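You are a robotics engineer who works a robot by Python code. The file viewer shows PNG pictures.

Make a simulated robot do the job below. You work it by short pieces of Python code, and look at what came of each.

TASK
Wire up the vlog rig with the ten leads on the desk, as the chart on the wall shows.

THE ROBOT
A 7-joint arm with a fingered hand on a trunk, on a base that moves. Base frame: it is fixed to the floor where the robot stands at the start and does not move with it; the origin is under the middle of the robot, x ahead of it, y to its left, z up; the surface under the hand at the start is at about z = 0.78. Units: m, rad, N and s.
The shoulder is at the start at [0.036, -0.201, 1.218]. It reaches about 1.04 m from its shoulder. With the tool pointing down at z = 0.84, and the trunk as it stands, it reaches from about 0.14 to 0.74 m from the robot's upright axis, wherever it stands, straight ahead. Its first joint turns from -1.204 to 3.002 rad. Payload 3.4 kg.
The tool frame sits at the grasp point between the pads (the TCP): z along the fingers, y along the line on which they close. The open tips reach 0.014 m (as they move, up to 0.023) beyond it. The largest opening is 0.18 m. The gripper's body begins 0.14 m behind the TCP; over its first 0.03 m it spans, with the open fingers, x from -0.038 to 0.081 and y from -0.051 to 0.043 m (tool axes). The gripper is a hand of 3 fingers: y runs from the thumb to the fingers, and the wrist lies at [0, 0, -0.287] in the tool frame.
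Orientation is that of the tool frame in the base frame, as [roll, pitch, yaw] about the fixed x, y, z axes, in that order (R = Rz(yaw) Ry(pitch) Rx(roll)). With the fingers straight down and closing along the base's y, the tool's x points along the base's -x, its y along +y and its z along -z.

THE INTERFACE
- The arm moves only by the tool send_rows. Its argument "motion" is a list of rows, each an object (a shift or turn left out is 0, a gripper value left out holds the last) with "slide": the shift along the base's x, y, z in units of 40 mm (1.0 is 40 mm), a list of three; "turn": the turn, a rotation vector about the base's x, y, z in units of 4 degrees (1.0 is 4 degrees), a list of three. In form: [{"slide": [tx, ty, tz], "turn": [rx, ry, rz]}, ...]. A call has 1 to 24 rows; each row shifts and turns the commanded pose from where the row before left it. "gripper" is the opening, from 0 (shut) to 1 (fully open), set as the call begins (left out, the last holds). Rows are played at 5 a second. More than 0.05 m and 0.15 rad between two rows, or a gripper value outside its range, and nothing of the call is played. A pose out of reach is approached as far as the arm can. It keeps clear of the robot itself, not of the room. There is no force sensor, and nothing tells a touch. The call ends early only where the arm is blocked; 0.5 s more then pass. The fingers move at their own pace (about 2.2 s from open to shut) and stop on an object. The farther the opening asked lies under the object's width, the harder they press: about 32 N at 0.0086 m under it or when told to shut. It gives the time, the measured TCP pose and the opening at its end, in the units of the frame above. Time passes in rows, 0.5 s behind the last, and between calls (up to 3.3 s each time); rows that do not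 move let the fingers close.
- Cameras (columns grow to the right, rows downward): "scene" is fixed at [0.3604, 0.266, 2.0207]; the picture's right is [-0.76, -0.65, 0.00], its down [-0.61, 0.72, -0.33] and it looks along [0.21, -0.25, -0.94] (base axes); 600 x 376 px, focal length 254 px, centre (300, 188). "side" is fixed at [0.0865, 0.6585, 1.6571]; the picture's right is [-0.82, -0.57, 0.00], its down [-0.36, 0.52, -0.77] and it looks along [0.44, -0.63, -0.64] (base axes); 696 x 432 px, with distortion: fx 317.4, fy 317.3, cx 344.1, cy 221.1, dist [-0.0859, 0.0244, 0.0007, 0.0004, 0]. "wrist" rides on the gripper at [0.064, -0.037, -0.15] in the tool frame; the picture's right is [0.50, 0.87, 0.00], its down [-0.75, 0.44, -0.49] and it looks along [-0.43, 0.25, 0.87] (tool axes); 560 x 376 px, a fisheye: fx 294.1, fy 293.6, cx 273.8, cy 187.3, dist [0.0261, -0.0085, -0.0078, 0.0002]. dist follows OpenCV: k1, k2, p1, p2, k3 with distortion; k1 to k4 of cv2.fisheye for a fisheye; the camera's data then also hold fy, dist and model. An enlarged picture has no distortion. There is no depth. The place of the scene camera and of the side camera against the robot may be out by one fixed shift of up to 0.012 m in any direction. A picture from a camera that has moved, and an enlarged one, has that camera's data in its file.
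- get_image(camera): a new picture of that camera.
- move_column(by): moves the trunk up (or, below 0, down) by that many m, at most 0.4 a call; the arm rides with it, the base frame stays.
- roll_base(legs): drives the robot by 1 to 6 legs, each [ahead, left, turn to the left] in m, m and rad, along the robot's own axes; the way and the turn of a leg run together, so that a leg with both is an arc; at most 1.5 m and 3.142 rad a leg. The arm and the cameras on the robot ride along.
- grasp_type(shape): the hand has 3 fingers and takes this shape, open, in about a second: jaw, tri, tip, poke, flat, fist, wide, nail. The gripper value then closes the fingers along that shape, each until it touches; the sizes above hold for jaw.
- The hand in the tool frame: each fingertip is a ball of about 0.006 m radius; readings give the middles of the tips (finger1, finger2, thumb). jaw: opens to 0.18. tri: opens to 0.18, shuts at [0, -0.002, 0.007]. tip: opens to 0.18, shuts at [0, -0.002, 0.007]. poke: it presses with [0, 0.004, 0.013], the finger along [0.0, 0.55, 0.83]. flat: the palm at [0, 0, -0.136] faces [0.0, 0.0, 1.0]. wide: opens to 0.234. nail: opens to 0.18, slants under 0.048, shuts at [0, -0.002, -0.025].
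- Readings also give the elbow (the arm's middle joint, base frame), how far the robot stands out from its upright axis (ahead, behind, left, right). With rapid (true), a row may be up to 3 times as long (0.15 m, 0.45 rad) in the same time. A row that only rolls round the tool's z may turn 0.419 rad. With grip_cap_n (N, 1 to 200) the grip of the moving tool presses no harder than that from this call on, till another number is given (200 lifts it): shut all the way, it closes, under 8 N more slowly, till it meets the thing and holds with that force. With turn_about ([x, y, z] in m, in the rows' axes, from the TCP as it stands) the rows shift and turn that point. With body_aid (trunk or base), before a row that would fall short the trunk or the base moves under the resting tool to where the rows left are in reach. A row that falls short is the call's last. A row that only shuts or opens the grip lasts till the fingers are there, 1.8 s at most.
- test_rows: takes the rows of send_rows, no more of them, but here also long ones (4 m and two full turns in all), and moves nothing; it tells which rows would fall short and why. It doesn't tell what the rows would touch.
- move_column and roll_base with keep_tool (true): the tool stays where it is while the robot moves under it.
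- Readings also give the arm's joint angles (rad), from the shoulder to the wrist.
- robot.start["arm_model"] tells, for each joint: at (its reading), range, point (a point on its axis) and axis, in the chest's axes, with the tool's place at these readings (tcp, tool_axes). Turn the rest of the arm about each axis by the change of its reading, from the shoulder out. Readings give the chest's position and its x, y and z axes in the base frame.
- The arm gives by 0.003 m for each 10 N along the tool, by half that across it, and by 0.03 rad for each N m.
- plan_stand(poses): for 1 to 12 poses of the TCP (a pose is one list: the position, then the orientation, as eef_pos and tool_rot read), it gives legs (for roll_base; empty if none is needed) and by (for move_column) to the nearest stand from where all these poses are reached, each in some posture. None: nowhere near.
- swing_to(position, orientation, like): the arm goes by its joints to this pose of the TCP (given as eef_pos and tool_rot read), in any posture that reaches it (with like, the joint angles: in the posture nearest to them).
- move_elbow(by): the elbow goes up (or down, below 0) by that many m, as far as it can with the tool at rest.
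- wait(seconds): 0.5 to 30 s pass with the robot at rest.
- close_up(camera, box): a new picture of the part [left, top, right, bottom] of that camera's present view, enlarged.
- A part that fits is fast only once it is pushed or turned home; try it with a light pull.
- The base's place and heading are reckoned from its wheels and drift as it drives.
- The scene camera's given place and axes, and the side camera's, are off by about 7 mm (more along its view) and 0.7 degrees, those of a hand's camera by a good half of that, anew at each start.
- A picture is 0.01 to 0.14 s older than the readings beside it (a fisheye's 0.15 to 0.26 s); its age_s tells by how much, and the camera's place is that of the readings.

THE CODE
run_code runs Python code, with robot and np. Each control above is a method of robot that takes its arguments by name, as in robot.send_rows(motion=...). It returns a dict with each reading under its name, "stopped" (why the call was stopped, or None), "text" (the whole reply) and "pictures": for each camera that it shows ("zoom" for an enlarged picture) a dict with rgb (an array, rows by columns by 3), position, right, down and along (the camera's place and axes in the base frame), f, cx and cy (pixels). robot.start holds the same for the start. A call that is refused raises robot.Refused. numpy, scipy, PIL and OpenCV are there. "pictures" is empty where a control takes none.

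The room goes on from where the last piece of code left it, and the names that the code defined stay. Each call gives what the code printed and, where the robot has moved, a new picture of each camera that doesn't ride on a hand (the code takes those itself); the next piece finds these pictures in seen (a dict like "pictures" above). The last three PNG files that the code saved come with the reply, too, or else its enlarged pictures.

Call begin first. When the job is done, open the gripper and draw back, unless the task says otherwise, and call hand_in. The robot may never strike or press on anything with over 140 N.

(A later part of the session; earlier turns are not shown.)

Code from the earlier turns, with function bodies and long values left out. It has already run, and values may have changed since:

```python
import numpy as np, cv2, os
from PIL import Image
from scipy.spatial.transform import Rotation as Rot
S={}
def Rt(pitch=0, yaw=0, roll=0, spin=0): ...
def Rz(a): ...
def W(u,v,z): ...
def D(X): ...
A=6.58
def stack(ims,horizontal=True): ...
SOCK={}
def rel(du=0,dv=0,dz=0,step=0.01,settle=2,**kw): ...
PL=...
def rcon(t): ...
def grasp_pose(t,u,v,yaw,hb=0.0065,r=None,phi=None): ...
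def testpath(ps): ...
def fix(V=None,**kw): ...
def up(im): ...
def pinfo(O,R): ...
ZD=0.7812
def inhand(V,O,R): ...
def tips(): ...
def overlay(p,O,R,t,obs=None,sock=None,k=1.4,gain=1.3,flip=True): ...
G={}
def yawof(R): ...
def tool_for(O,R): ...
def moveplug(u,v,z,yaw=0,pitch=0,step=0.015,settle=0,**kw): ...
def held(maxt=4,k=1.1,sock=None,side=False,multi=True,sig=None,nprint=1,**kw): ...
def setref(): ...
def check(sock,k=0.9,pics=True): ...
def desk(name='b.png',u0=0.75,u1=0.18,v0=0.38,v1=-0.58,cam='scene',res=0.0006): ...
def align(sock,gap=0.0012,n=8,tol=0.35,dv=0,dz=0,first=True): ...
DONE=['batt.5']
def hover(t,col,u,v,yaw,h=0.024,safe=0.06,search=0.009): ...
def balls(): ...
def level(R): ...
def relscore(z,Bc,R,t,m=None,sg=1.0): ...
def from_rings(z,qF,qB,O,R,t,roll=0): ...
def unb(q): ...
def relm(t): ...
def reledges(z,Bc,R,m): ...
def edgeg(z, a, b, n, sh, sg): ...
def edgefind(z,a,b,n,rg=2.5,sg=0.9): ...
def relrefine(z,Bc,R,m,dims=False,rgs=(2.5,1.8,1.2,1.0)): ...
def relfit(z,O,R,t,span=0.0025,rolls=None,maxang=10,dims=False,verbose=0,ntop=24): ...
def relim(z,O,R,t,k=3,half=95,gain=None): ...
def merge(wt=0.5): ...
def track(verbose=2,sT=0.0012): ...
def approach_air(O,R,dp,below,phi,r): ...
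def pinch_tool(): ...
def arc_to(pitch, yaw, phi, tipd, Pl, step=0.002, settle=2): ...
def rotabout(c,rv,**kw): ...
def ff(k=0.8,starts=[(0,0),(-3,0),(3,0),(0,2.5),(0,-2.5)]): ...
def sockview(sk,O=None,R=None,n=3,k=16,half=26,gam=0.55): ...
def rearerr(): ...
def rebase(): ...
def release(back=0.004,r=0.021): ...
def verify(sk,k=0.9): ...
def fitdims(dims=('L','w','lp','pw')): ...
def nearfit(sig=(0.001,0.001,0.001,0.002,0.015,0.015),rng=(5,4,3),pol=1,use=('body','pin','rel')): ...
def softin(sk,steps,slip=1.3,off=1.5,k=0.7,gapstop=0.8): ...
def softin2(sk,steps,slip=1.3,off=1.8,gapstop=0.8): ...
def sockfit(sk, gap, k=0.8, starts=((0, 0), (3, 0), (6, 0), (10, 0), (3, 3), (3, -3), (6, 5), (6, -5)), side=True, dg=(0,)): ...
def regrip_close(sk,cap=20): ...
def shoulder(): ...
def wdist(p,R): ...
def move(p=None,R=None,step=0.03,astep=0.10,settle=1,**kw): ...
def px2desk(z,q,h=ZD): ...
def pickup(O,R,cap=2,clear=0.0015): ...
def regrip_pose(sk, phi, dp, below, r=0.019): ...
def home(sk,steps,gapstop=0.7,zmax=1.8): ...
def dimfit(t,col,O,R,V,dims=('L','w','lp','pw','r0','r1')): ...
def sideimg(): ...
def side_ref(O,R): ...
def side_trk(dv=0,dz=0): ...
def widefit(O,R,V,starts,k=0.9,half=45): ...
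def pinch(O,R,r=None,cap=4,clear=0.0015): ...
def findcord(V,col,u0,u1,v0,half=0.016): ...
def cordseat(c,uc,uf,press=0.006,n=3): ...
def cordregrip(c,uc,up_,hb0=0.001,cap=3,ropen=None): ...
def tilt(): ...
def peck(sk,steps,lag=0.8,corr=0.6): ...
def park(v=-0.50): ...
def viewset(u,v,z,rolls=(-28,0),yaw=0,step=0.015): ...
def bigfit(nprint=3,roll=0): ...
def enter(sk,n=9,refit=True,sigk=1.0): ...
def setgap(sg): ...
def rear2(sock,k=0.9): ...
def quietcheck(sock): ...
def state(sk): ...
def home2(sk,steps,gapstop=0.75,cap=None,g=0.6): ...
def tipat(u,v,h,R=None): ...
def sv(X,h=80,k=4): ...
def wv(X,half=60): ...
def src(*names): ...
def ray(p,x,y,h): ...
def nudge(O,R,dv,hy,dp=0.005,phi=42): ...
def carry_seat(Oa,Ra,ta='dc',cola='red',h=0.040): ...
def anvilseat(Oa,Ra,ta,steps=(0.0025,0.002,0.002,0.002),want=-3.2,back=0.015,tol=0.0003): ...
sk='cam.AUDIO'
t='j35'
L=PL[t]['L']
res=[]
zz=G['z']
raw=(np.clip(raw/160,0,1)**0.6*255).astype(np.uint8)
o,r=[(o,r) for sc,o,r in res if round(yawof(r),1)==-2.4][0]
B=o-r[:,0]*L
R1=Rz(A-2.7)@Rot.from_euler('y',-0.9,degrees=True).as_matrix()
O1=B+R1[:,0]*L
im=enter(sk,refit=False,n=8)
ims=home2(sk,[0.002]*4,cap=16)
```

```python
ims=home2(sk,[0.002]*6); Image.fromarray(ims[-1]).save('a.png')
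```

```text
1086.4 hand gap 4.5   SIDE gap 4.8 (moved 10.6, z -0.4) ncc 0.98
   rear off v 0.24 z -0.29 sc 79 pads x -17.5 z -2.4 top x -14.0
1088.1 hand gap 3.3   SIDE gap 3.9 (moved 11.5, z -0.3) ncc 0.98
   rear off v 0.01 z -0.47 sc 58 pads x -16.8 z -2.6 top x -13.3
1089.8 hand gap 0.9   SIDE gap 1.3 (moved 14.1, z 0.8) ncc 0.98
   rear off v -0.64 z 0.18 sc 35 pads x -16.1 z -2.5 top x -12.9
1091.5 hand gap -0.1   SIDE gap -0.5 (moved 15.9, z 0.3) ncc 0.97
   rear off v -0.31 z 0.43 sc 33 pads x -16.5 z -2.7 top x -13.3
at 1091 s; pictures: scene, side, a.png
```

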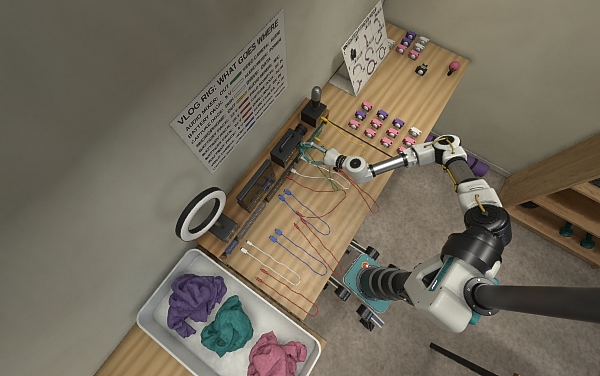

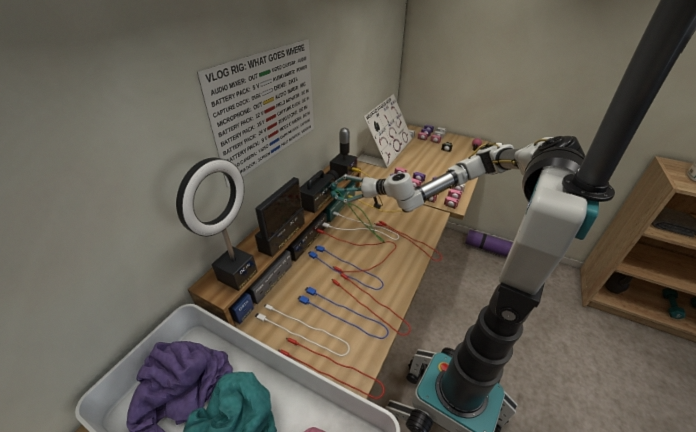

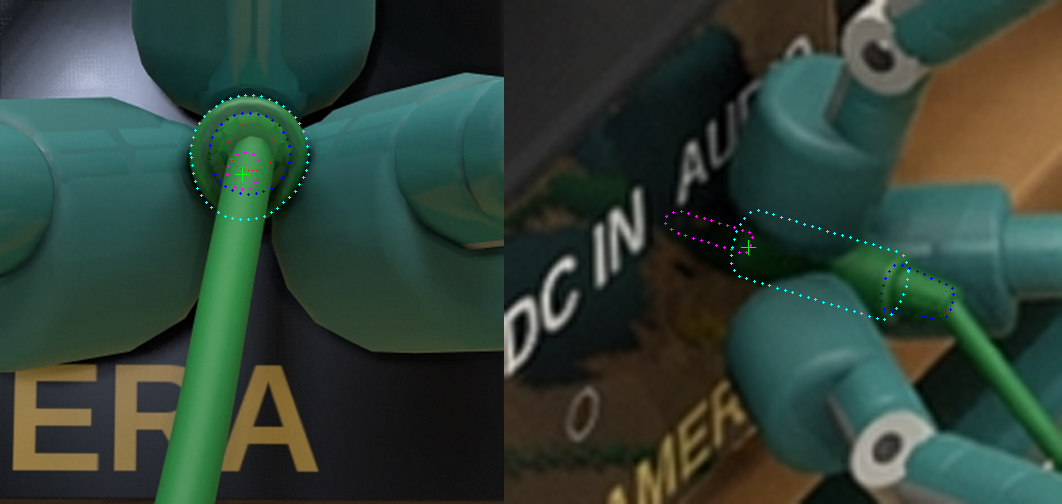

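```python
ims=home2(sk,[0.001]); release(back=0.003); im=verify(sk); Image.fromarray(im).save('a.png')
```

```text
1093.0 hand gap -0.7   SIDE gap -0.4 (moved 15.8, z 0.5) ncc 0.97
   rear off v -0.22 z 0.34 sc 33 pads x -16.2 z -2.5 top x -13.0
VERIFY sc 204 O [ 714.9 -278.   931.8] yaw 0.3 pitch(up) 0.1 roll -0.0 gap -2.7 [(192, np.float64(0.1)), (191, np.float64(0.2))]
at 1099 s; pictures: scene, side, a.png
```

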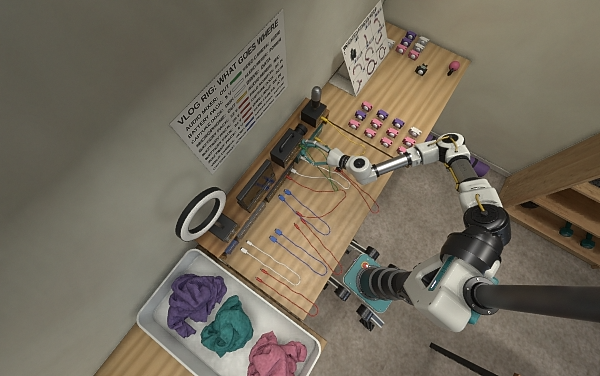

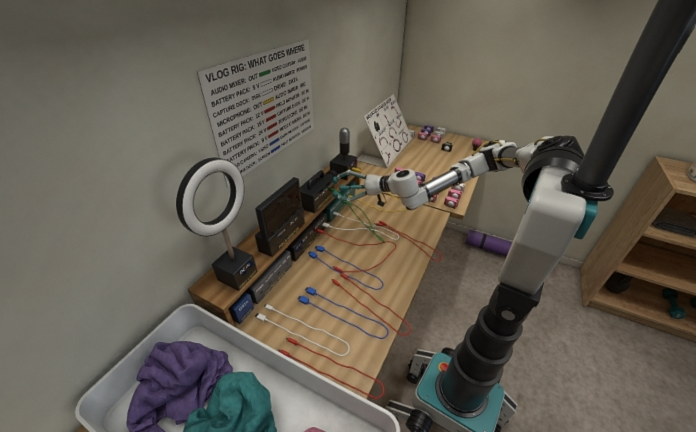

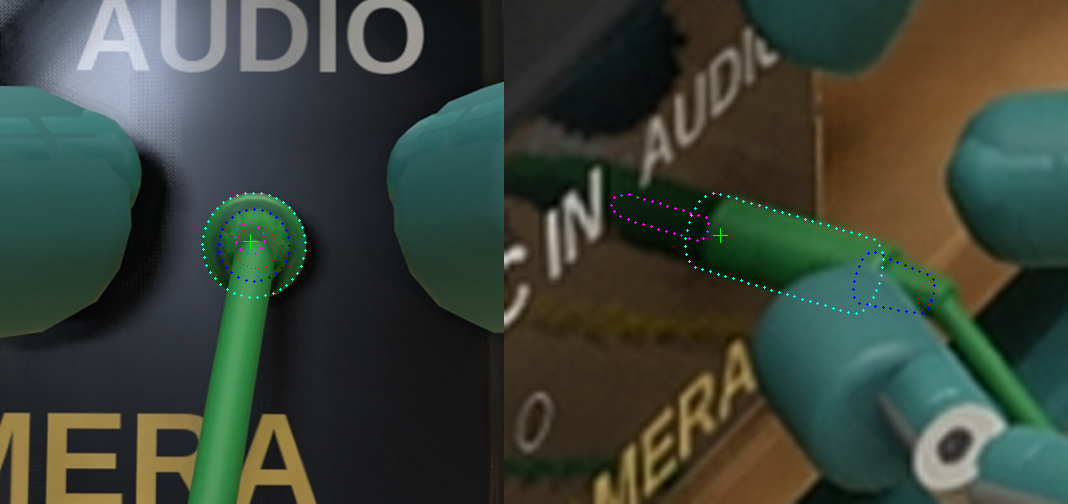

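```python
DONE.append(sk); rel(du=-0.02,dz=0.025); park(); desk('b.png')
```

```text
at 1105 s; pictures: scene, side, b.png
```

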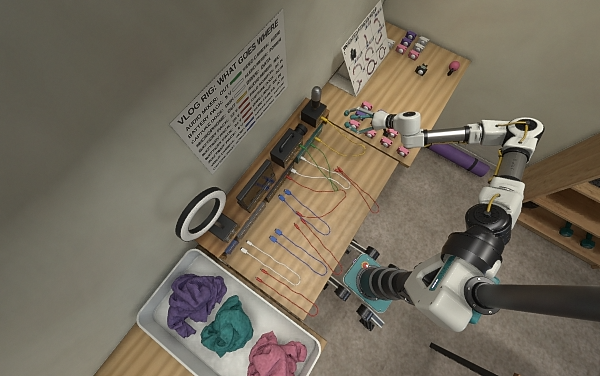

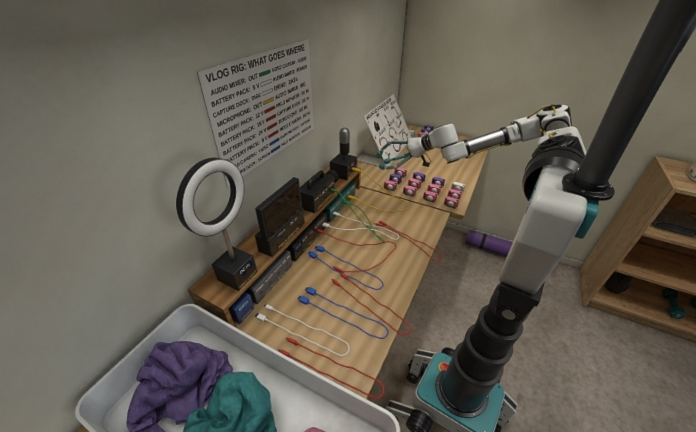

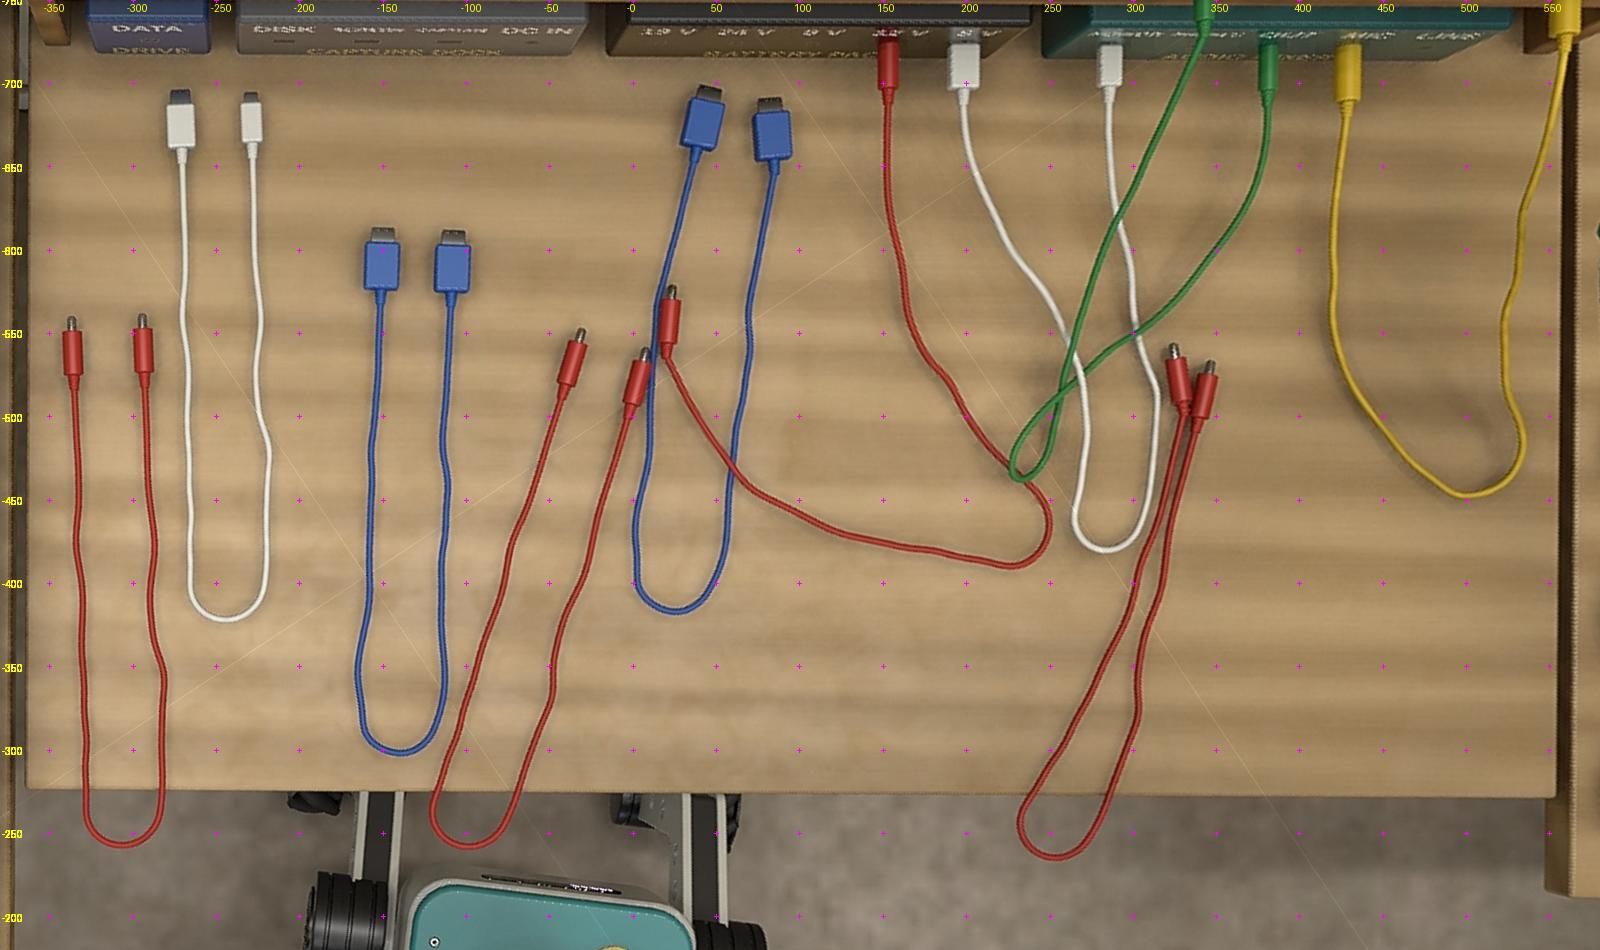

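```python
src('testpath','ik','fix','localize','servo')
for v in (0.06,0.11,0.155,0.204,0.282):
    p,Rg=grasp_pose('dc',0.704,v,0,hb=0.035,phi=64); print(v,end=' '); testpath([(p,Rg)])
```

```text
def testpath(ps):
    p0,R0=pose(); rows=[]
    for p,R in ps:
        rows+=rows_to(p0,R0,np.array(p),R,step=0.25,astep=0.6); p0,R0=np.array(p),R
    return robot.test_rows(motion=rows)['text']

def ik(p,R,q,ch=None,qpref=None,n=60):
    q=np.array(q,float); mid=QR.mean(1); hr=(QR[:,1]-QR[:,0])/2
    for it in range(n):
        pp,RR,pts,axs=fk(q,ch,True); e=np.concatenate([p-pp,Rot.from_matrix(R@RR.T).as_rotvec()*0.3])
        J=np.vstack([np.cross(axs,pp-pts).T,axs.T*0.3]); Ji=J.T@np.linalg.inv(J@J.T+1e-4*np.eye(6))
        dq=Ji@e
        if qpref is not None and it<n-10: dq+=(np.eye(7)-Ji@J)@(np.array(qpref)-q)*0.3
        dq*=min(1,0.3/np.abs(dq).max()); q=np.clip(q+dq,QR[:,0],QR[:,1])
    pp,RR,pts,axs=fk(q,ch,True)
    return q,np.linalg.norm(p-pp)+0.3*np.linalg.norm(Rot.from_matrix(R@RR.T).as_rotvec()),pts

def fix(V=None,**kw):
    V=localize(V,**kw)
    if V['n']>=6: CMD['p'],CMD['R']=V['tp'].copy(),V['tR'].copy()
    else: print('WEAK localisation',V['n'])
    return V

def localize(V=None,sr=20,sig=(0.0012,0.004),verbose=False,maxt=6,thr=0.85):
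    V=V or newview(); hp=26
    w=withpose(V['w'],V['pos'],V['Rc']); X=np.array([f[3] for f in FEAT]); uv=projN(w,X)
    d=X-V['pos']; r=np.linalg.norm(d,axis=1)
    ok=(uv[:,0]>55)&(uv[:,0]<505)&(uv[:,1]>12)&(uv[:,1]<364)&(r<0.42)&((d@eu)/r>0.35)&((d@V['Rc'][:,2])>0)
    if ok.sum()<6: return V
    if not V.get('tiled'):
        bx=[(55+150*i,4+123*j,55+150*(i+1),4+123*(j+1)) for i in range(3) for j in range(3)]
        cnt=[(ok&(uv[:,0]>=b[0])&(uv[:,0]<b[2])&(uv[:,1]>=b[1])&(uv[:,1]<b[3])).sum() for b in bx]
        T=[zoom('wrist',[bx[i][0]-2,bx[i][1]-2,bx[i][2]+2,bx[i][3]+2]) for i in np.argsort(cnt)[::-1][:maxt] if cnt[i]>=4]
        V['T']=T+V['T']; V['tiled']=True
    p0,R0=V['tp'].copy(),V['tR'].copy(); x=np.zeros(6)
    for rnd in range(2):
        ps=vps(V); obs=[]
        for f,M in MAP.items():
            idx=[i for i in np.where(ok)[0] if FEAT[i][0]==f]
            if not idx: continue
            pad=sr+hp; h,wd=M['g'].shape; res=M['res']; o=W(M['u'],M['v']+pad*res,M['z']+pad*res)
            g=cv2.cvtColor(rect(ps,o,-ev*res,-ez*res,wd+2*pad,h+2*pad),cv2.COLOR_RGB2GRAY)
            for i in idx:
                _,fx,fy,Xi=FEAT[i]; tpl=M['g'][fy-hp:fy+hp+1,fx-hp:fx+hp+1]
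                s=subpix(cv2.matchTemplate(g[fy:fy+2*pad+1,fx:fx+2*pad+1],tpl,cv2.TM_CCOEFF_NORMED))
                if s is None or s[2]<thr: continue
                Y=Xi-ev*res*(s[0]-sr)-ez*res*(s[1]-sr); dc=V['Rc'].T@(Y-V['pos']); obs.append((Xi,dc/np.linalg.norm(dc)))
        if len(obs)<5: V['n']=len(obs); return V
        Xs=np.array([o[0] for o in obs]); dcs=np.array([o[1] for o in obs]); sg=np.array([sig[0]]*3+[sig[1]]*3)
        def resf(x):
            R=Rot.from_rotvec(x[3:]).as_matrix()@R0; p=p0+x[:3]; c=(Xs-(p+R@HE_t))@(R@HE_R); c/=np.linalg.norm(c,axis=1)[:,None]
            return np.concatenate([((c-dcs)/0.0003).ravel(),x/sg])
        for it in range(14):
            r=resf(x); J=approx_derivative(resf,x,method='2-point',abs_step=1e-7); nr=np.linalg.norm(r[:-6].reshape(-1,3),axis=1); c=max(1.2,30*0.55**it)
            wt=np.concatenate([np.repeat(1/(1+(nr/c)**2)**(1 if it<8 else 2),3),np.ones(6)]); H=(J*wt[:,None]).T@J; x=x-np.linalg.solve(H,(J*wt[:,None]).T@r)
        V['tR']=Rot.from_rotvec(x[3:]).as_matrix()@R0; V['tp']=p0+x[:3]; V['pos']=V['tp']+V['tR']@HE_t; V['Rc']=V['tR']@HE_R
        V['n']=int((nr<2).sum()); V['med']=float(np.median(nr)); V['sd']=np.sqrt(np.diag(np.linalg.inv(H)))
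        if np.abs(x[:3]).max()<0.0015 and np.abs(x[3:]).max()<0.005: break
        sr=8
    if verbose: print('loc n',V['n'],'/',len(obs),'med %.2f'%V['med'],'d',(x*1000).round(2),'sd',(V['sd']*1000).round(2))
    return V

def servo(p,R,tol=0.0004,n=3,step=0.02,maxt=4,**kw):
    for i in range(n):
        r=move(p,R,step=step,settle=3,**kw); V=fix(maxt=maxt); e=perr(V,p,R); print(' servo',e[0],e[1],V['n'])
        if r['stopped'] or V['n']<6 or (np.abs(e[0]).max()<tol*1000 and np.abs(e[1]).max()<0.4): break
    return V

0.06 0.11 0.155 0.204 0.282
at 1105 s; pictures: scene, side
```

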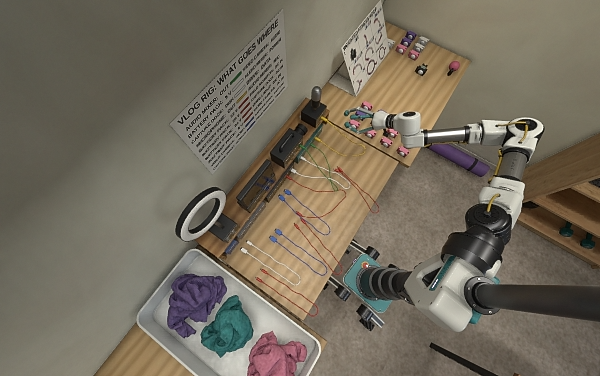

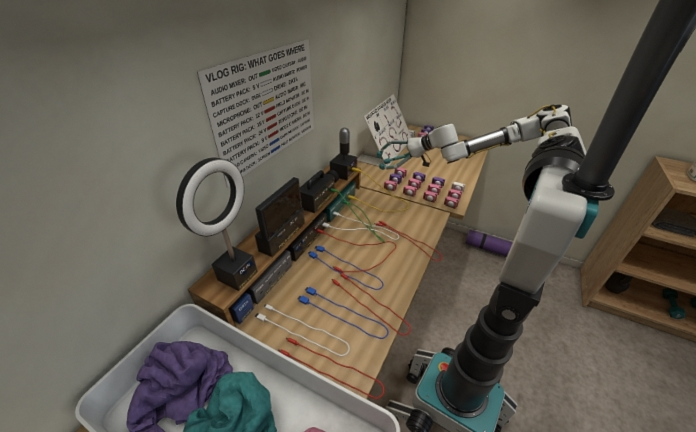

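```python
for v in (0.06,0.11,0.155,0.204,0.282):
    p,Rg=grasp_pose('dc',0.704,v,0,hb=0.035,phi=64); print(v,testpath([(p,Rg)])[:300])
p,Rg=grasp_pose('dc',0.535,0.028,-15,phi=55); print(testpath([(p,Rg)])[:300])
print(D(np.array(S['elbow'])), S['joints'] if 'joints' in S else S.keys())
```

```text
0.06 every row is in reach
fingertips at the last pose, as now bent (base frame): [[0.668, 0.156, 0.812], [0.685, 0.141, 0.841], [0.673, 0.121, 0.812]]
0.11 every row is in reach
fingertips at the last pose, as now bent (base frame): [[0.663, 0.206, 0.812], [0.679, 0.19, 0.841], [0.667, 0.17, 0.812]]
0.155 every row is in reach
fingertips at the last pose, as now bent (base frame): [[0.658, 0.251, 0.812], [0.674, 0.235, 0.841], [0.662, 0.215, 0.812]]
0.204 every row is in reach
fingertips at the last pose, as now bent (base frame): [[0.652, 0.3, 0.812], [0.668, 0.284, 0.841], [0.656, 0.264, 0.812]]
0.282 would fall short: row 4 (row 4: joint 2 at its end (1 is at the shoulder); short by 0.021 m and 0.0 rad; the last pose is in reach with the trunk moved by -0.05 m; with body_aid the robot looks for a place from which the rows are in reach)
fingertips at the last pose, as now bent (base frame): [[0.6
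every row is in reach
fingertips at the last pose, as now bent (base frame): [[0.508, 0.111, 0.784], [0.524, 0.091, 0.81], [0.503, 0.075, 0.784]]
[ 0.0004 -0.5886  1.2491] dict_keys(['stopped', 'text', 't', 'eef_pos', 'tool_rot', 'width', 'shape', 'fingertips', 'joint angles', 'elbow', "joints allow a turn about the tool's z of", 'trunk travel left (down, up)', 'robot x, y, heading', 'stands out', 'chest position', 'chest axes', 'pictures'])
at 1105 s; pictures: scene, side
```

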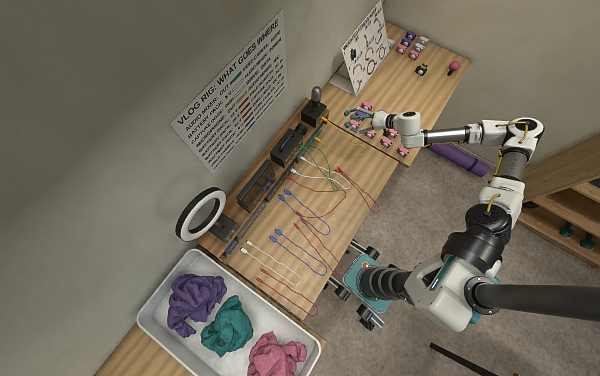

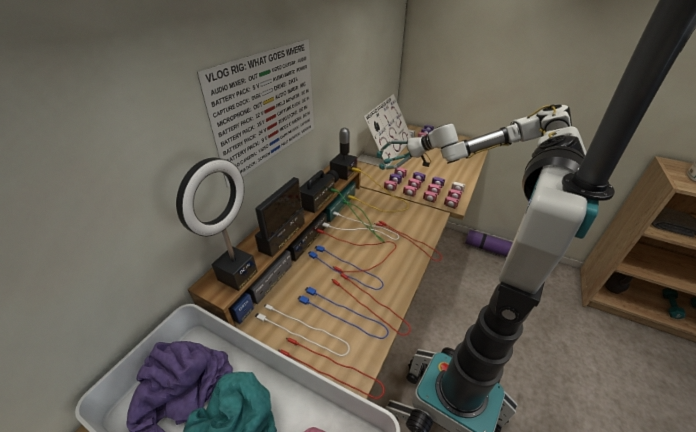

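```python
sk='dock.DC'; PHI=55
move(W(0.58,-0.15,0.97),Rt(55,A,0,30),settle=0); move(W(0.55,0.0,0.88),Rt(55,A-10,0,30)); fix(maxt=4)
Oa,Ra,ia=hover('dc','red',0.524,-0.010,-14,h=0.035,safe=0.05)
O,R,im=hover('dc','red',0.535,0.028,-15,safe=0.04)
Image.fromarray(stack([ia,im])).save('a.png')
```

```text
coarse [519.7 -10.7 -13.3] -0.74
 fit 0body:112/116 0rel:35/40 sd [0.54 0.17 0.19 0.01 0.19 0.12]
O [521.1 -11.4 787.3] yaw -14.6 pitch(up) 0.3 roll 0.0
 coarse [532.   27.2 -16.6] -0.89
 fit 0body:103/107 0rel:40/45 sd [0.49 0.14 0.15 0.01 0.18 0.12]
O [533.   27.  786.9] yaw -16.5 pitch(up) 0.4 roll -0.0
at 1116 s; pictures: scene, side, a.png
```

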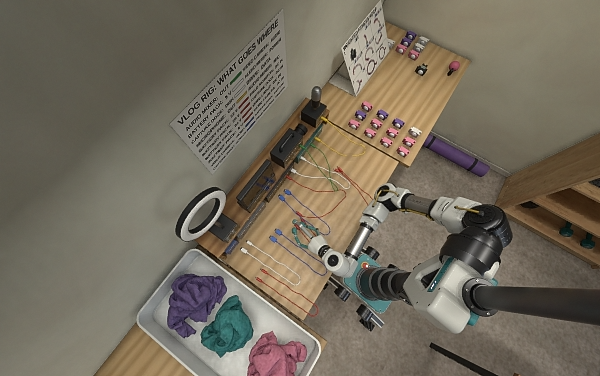

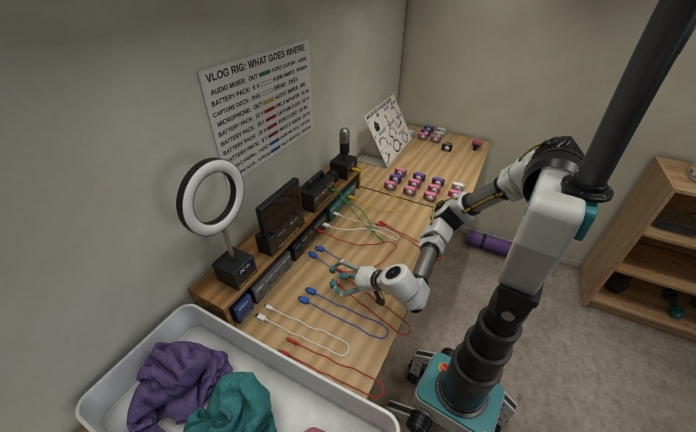

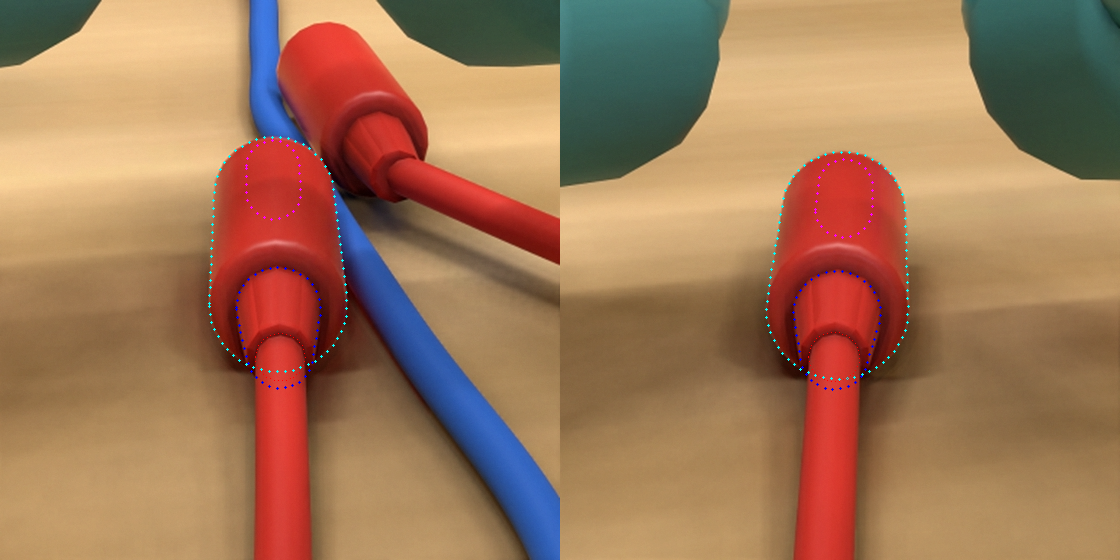

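```python
def save(name,im,maxw=1900):
    if im.shape[1]>maxw: k=maxw/im.shape[1]; im=cv2.resize(im,None,fx=k,fy=k,interpolation=cv2.INTER_AREA)
    Image.fromarray(im).save(name)
def pick_seat(O,R,Oa,Ra,ta='dc',cola='red',h=0.036,steps=(0.0025,0.002,0.002,0.002),back=0.015):
    t=G['t']; a=pinch(O,level(R),cap=2); save('a.png',a)
    ft=(np.array(S['fingertips'])-G['H'][0])@G['H'][1]*1000
    ok=tips()[[0,2]].mean()>(rcon(t)-0.0022)*1000 and G['O'][2]>ZD+0.012 and ft[[0,2],2].mean()<4.0
    print('ok',ok)
    if not ok: return False
    Oa2,Ra2,b=carry_seat(Oa,Ra,ta,cola,h=h); G['anv']=(Oa2,Ra2)
    ft=(np.array(S['fingertips'])-G['H'][0])@G['H'][1]*1000
    if tips()[[0,2]].mean()<(rcon(t)-0.0022)*1000 or abs(ft[[0,2],1].mean())>2.5: save('b.png',b); print('suspicious'); return False
    c=anvilseat(Oa2,Ra2,ta,steps=steps,back=back); save('b.png',stack([b[:,:392],c]))
    rel(dz=0.005,step=0.002,settle=0); rel(dz=0.02,step=0.006); d=held(side=True); balls(); save('c.png',d); return True
pick_seat(O,R,Oa,Ra)
```

```text
servo [0.33 0.27 0.94] [ 0.14 -0.09  0.41] 90
 servo [ 0.3   0.15 -0.2 ] [ 0.21 -0.03 -0.08] 89
 servo [-0.9   1.22  0.42] [-0.42  0.15 -0.06] 92
 servo [ 0.44 -0.89  0.14] [-0.08 -0.2  -0.08] 92
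 down (array([-0.61, -0.54, -0.32]), array([ 0.34,  0.02, -0.09])) [15.8 16.3 15.9]
 fit 0body:133/134 0rel:43/48 sd [0.41 0.13 0.07 0.01 0.14 0.09]
O [533.1  26.8 786.8] yaw -16.4 pitch(up) 0.3 roll -0.0
 fit 0body:80/82 0rel:48/52 sd [0.51 0.16 0.09 0.01 0.14 0.11]
balls in plug frame [[-21.0, 11.7, 1.3], [-10.3, 1.4, 15.5], [-21.2, -9.9, 1.4]]
[12.6 11.2 12.7] [-1.08 -0.05 -1.27]
1127.3 sc 214 O [533.3  24.9 801.4] yaw -16.4 pitch(up) 4.8 roll -0.0 [12.2 11.2 13.8] n 90
balls in plug frame [[-19.4, 11.8, 1.1], [-8.8, 1.7, 15.0], [-19.7, -10.7, 0.7]]
ok True
1129.3 sc 131 O [522.4  -7.9 818.3] yaw -17.5 pitch(up) 0.4 roll 0.1 [12.  11.2 13.8] n 95
balls in plug frame [[-19.6, 12.1, 1.8], [-8.7, 2.4, 14.9], [-19.1, -10.6, 0.8]]
 coarse [521.4 -10.9 -13.5] -0.55
 fit 0body:70/76 0rel:23/23 sd [0.73 0.23 0.3  0.01 0.28 0.18]
O [522.1 -11.3 786.9] yaw -14.1 pitch(up) 0.4 roll 0.0
  off anvil -0.46  h 1.26
  off anvil 0.29  h 1.28
1132.6 sides [12.2 13.1] top 10.1 z [6.1 5.4 7.7] 0.0154
  hand sank 1.44 off anvil 1.05 pads at 1.2
1134.2 sides [13.1 12.3] top 10.1 z [6.4 5.4 5.8] 0.015
  hand sank 3.18 off anvil 0.66 pads at -0.6
1135.3 sides [13.1 12.3] top 10.1 z [6.4 5.4 5.8] 0.0149
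  hand sank 5.35 off anvil 1.02 pads at -3.0
1136.2 sides [11.6 12.3] top 11.8 z [7.  5.6 6.8] 0.0149
  hand sank 6.51 off anvil 1.59 pads at -4.1
1137.3 sides [11.6 12.3] top 11.9 z [7.  5.5 6.8] 0.0147
1139.6 sc 166 O [528.  -12.  815.5] yaw -11.9 pitch(up) -9.5 roll 0.3 [11.6 11.  12.3] n 87
balls in plug frame [[-20.0, 11.4, -2.9], [-12.8, 0.4, 11.5], [-20.6, -9.7, -3.7]]
at 1140 s; pictures: scene, side, a.png, b.png, c.png
```

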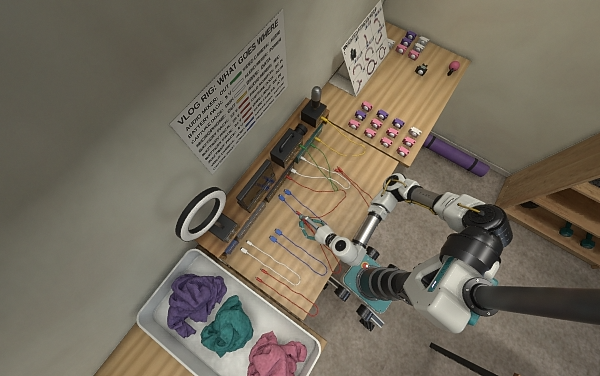

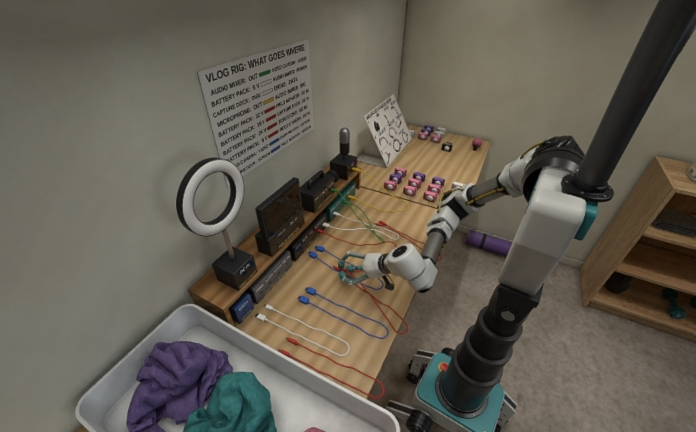

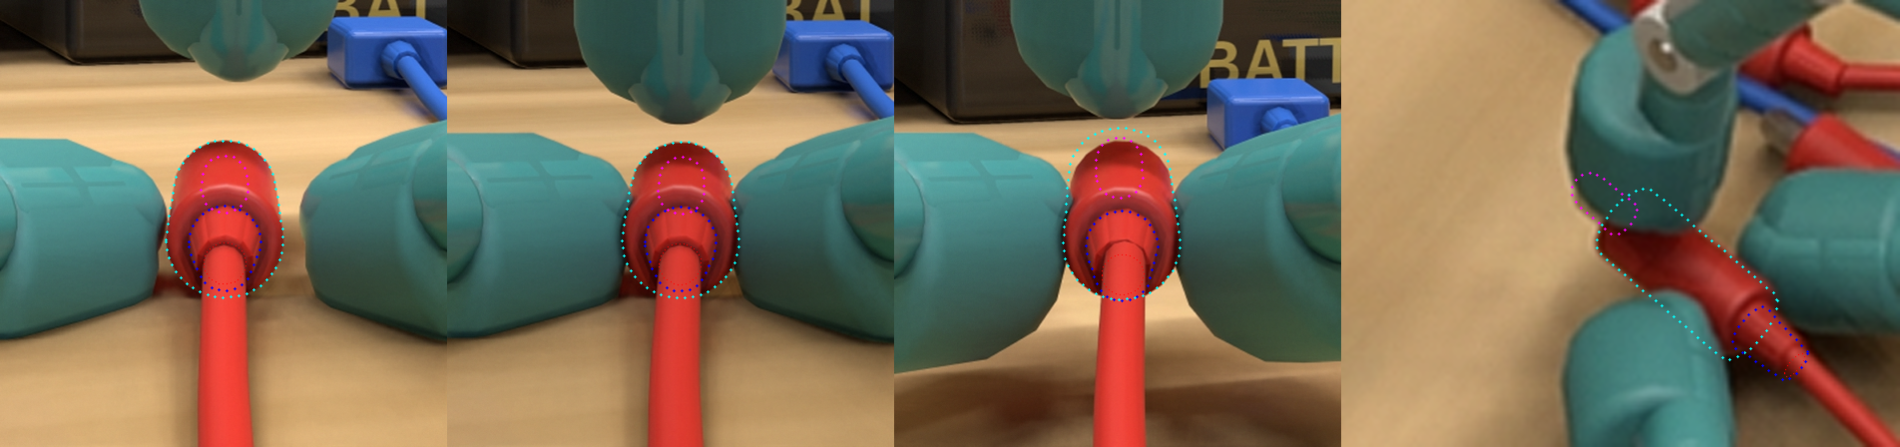

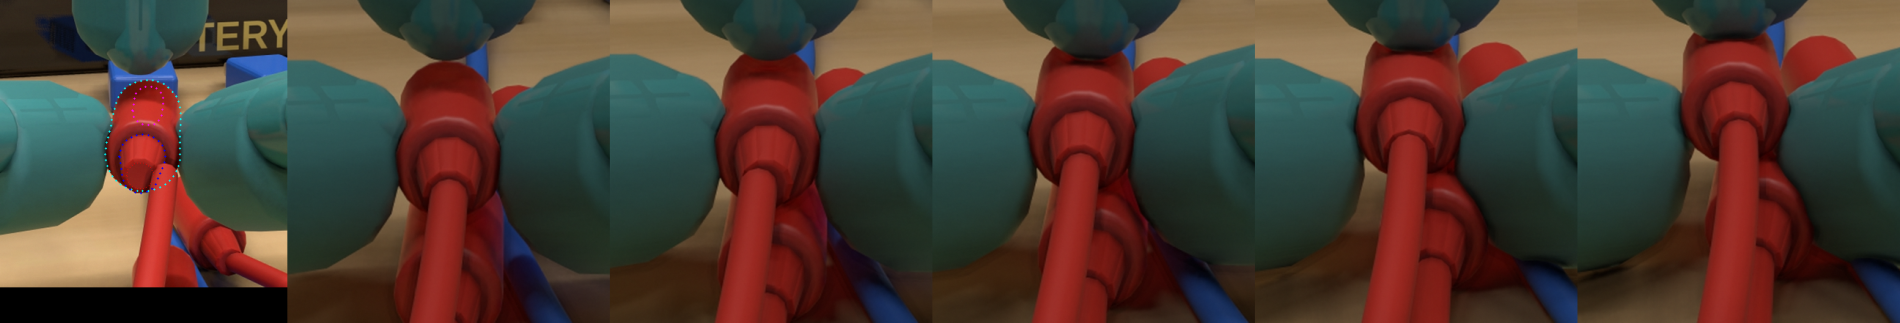

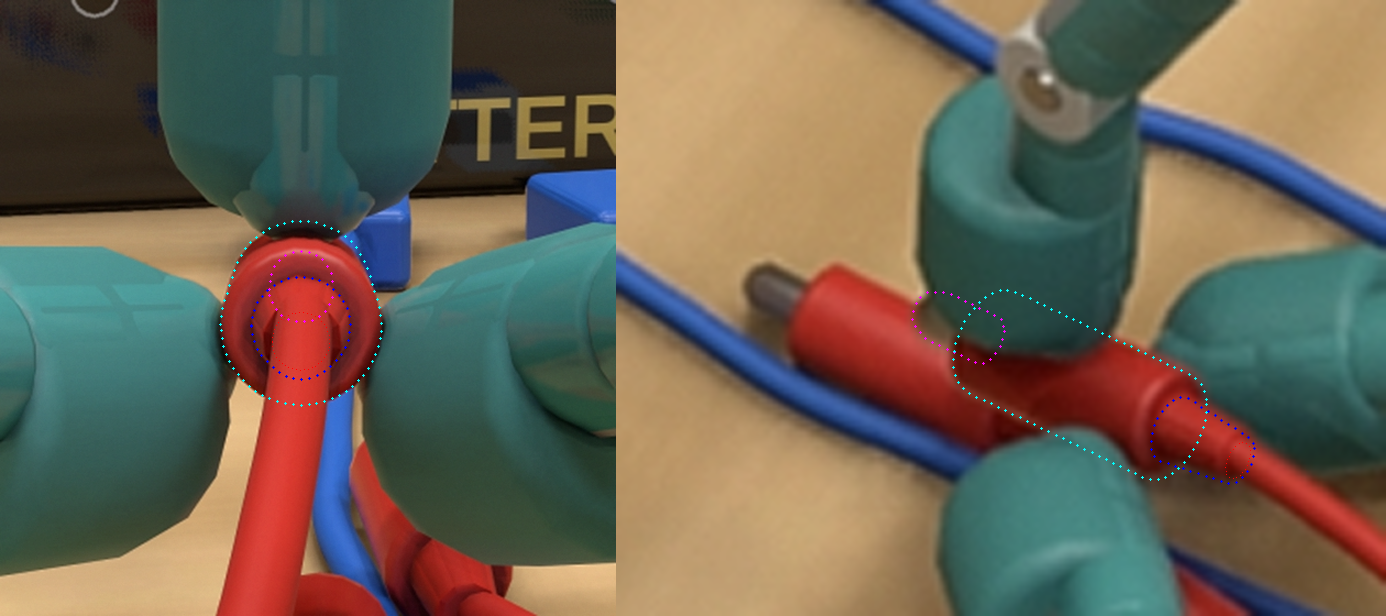

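```python
moveplug(0.54,0.0,0.835,0,step=0.012)
viewset(0.61,0.045,0.84,yaw=25,step=0.012); im=bigfit(); save('a.png',im)
```

```text
n [62, 83]
 fit 0body:27/32 0rel:51/59 1body:43/44 1pin:32/32 2body:19/21 2pin:29/29 sd [0.1  0.11 0.1  0.01 0.22 0.27]
sc 504 O [610.4  44.6 837.7] yaw 22.0 pitch(up) -3.6 roll 0.6
sc 502 O [610.5  44.2 837.4] yaw 21.2 pitch(up) -4.2 roll 0.1
sc 492 O [610.4  44.4 837.6] yaw 21.8 pitch(up) -3.8 roll 0.4
balls in plug frame [[-20.9, 11.6, -3.3], [-14.3, 0.1, 10.8], [-20.3, -10.1, -3.7]]
tilt 62.3
at 1147 s; pictures: scene, side, a.png
```

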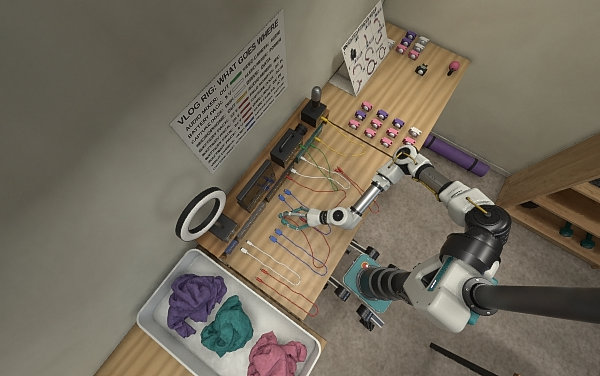

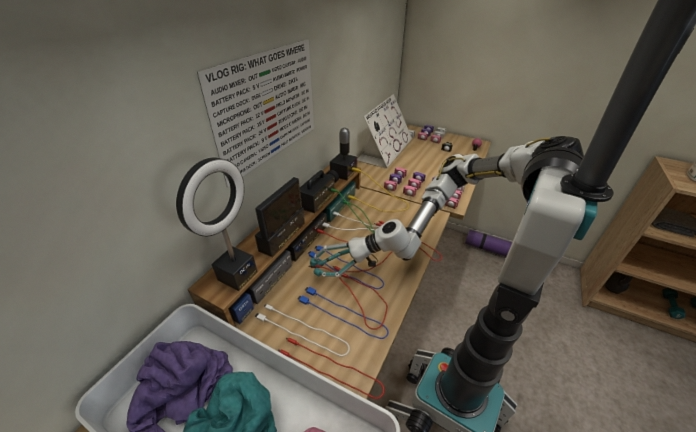

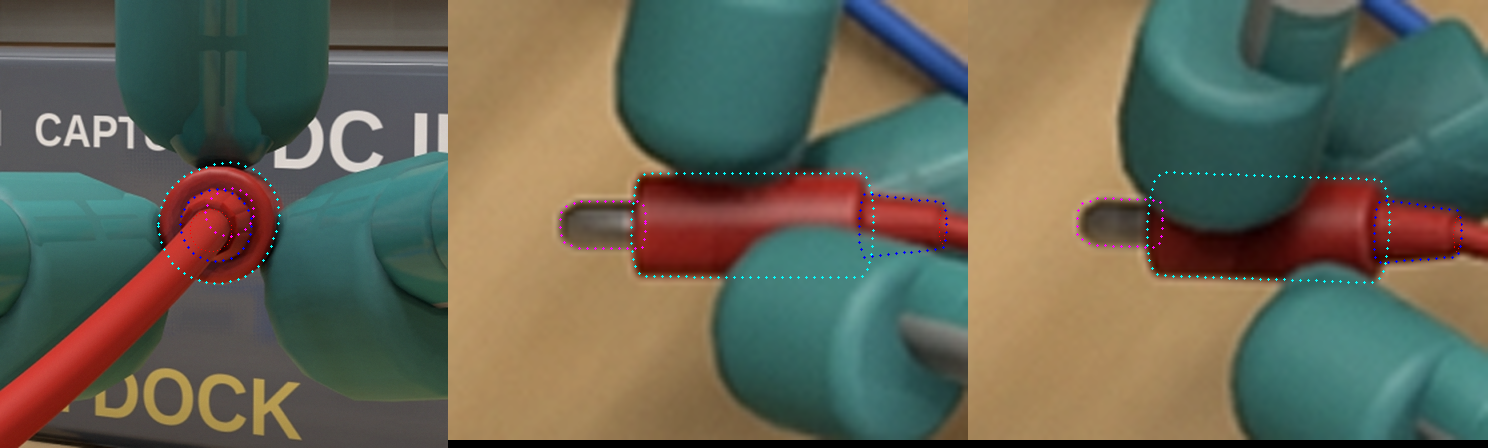

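```python
ROLL=0
def moveplug(u,v,z,yaw=0,pitch=0,step=0.015,settle=0,**kw):
    R=Rz(A+yaw)@Rot.from_euler('y',-pitch,degrees=True).as_matrix()
    if PL[G['t']]['kind']=='cyl': # keep the hand upright (or rolled by ROLL) for round plugs
        a=G['H'][1][:,0]; y=np.cross(np.array([0.8660254*-np.sin(np.radians(PHI)),0.5*np.sin(np.radians(PHI)),-np.cos(np.radians(PHI))]),a); y/=np.linalg.norm(y)
        G['H']=(G['H'][0],np.stack([a,y,np.cross(a,y)],1))
        R=R@Rot.from_euler('x',ROLL,degrees=True).as_matrix()
    p,Rw=tool_for(W(u,v,z),R); return move(p,Rw,step=step,astep=0.06,settle=settle,**kw)
ROLL=15
moveplug(0.65,0.0595,0.825,0,step=0.012,settle=2); check(sk,pics=False)
align(sk,gap=0.002,n=3,tol=0.4); a=check(sk); print('tilt',tilt())
O1,R1=nearfit()
save('a.png',a); save('b.png',sockview(sk,G['O'],G['R'],half=28,k=11))
```

```text
1149.5 tip [-44.98   0.65  10.3 ] gap 54.0 ypr 0.3 0.0 14.9 rear shift left -1.43 up -0.75 (0.55) [11.4  9.9 12.3] n 102
1151.6 tip [-11.45   0.07  -1.99] gap 20.5 ypr -0.1 0.1 15.0 rear shift left -0.72 up 2.26 (0.55) [11.4  9.9 12.3] n 93
1153.1 tip [-4.36 -0.57  1.06] gap 13.4 ypr -0.1 0.0 15.0 rear shift left -0.92 up 2.28 (0.56) [11.4  9.9 12.3] n 87
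1154.0 tip [-2.64 -0.01  0.86] gap 11.6 ypr -0.1 0.0 14.9 rear shift left -0.94 up 2.29 (0.56) [11.4  9.9 12.3] n 87
1154.7 tip [-2.66  0.65  0.34] gap 11.7 ypr -0.1 0.1 15.0 rear shift left -1.00 up 2.30 (0.56) [11.4  9.9 12.3] n 86
1155.4 tip [-2.48  0.6  -0.29] gap 11.5 ypr -0.1 0.1 15.0 rear shift left -0.78 up -0.05 (0.57) [11.4  9.9 12.3] n 86
1155.4 tip [-2.48  0.6  -0.29] gap 11.5 ypr -0.1 0.1 15.0 rear shift left -0.78 up -0.05 (0.57) [11.4  9.9 12.3] n 86
tilt 62.348823146478225
 fit 0body:33/39 0rel:48/56 1body:23/23 1pin:20/20 sd [0.25 0.05 0.08 0.01 0.18 0.17]
O [692.2  60.1 815. ] yaw 1.0 pitch(up) -1.3 roll 15.0 tip [-2.98  0.7  -1.4 ]
at 1155 s; pictures: scene, side, a.png, b.png
```

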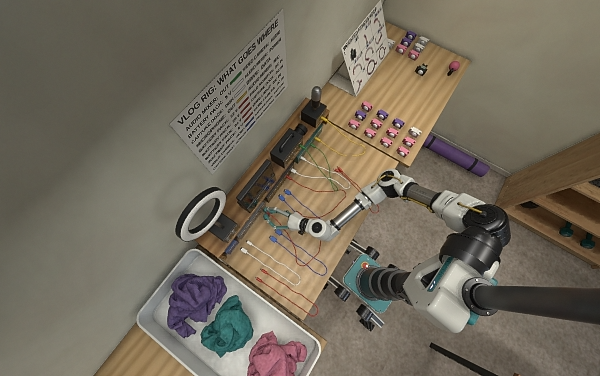

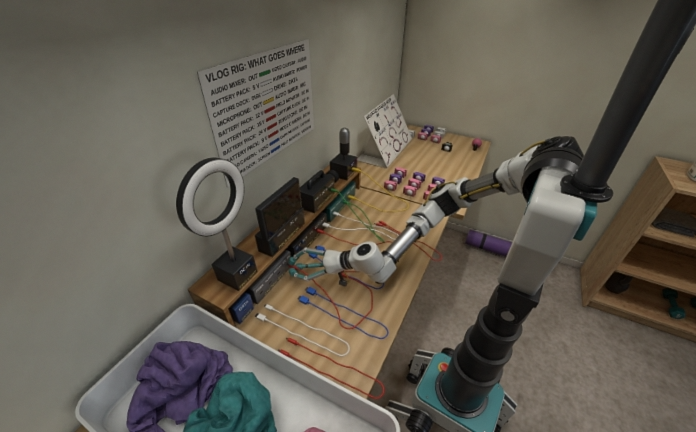

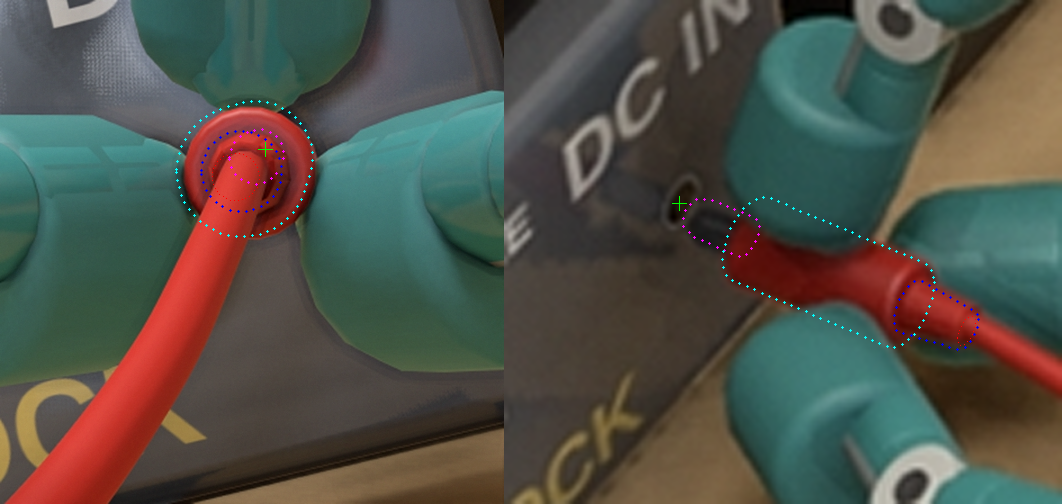

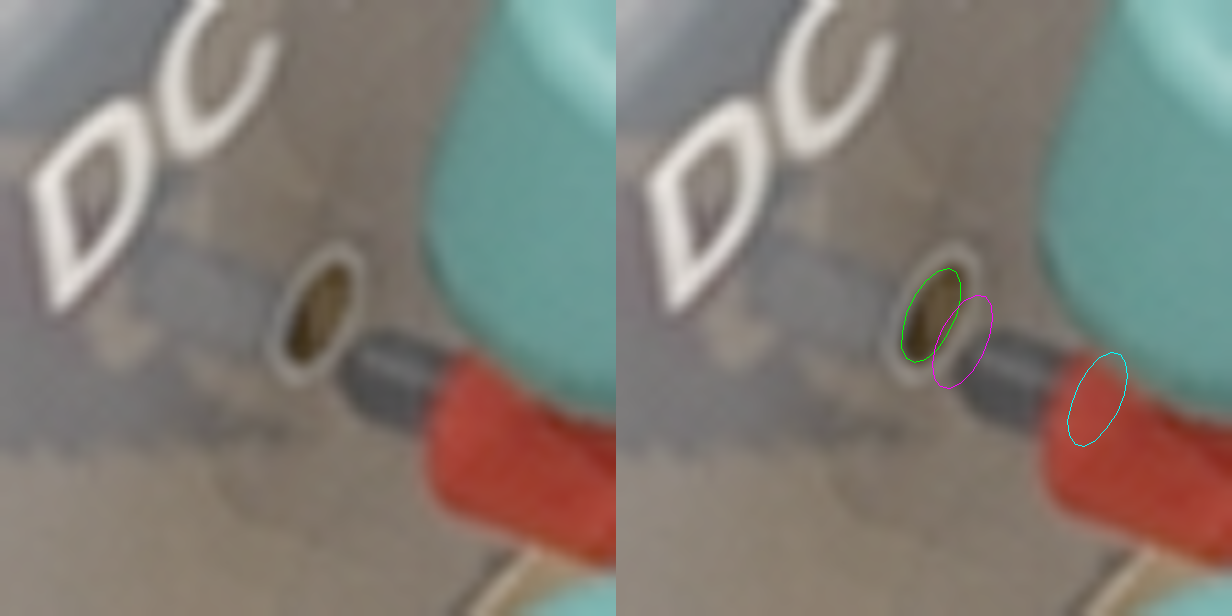

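```python
G['H']=inhand(G['V'],O1,R1); setref()
im=enter(sk,refit=True,n=7); save('a.png',im)
```

```text
1156.9 tip [-11.99   0.68  -0.13] gap 21.0 ypr -0.1 -0.1 15.1 rear shift left -0.05 up -0.05 (0.95) [11.4  9.9 12.3] n 97
1158.4 tip [-4.45 -0.55  0.1 ] gap 13.5 ypr -0.1 -0.1 15.1 rear shift left -0.02 up -0.02 (0.97) [11.4  9.9 12.3] n 93
1159.3 tip [-3.03 -0.15 -0.17] gap 12.0 ypr -0.1 -0.1 15.1 rear shift left -0.32 up -0.23 (0.87) [11.4 10.1 12.3] n 89
1159.3 tip [-3.03 -0.15 -0.17] gap 12.0 ypr -0.1 -0.1 15.1 rear shift left -0.32 up -0.23 (0.87) [11.4 10.1 12.3] n 89
 fit 0body:43/46 0rel:44/62 1body:29/29 1pin:20/20 sd [0.19 0.06 0.09 0.01 0.19 0.2 ]
O [692.9  59.1 816. ] yaw -0.4 pitch(up) -0.5 roll 15.1 tip [-2.28 -0.47 -0.32]
1159.3 tip [-2.28 -0.47 -0.32] gap 11.3 ypr -0.4 -0.5 15.1 rear shift left -0.00 up 0.00 (1.00) [11.4 10.1 12.3] n 89
1160.0 tip [-1.88 -0.33 -0.29] gap 10.9 ypr -0.4 -0.5 15.1 rear shift left -14.33 up -3.67 (0.64) [11.4 10.9 12.3] n 91
1160.7 tip [-1.5  -0.52  0.54] gap 10.5 ypr -0.4 -0.5 15.1 rear shift left -0.14 up 0.09 (0.88) [11.4 10.9 12.3] n 92
1161.4 tip [-1.51 -0.43  0.47] gap 10.5 ypr -0.4 -0.5 15.1 rear shift left -0.21 up 0.16 (0.86) [11.4 10.9 12.3] n 92
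1162.1 tip [-1.49 -0.42  0.47] gap 10.5 ypr -0.4 -0.5 15.1 rear shift left -0.61 up -0.69 (0.78) [11.4 10.9 12.3] n 90
   SIDE gap 10.5 (moved 0.0, z -0.0) ncc 1.00
1163.0 tip [-0.4  -0.07 -0.89] gap 9.4 ypr -0.4 -0.5 15.1 rear shift left -0.23 up 0.10 (0.90) [11.4 10.9 12.3] n 89
   SIDE gap 9.4 (moved 1.1, z -0.5) ncc 0.99
1163.9 tip [-0.05 -0.17  0.19] gap 9.1 ypr -0.4 -0.5 15.1 rear shift left 0.65 up -0.79 (0.79) [11.4 10.9 12.3] n 89
   SIDE gap 8.4 (moved 2.1, z -1.2) ncc 0.96
  blocked
balls in plug frame [[-20.6, 11.6, -2.8], [-14.0, 1.9, 11.9], [-20.5, -9.4, -3.5]]
at 1164 s; pictures: scene, side, a.png
```

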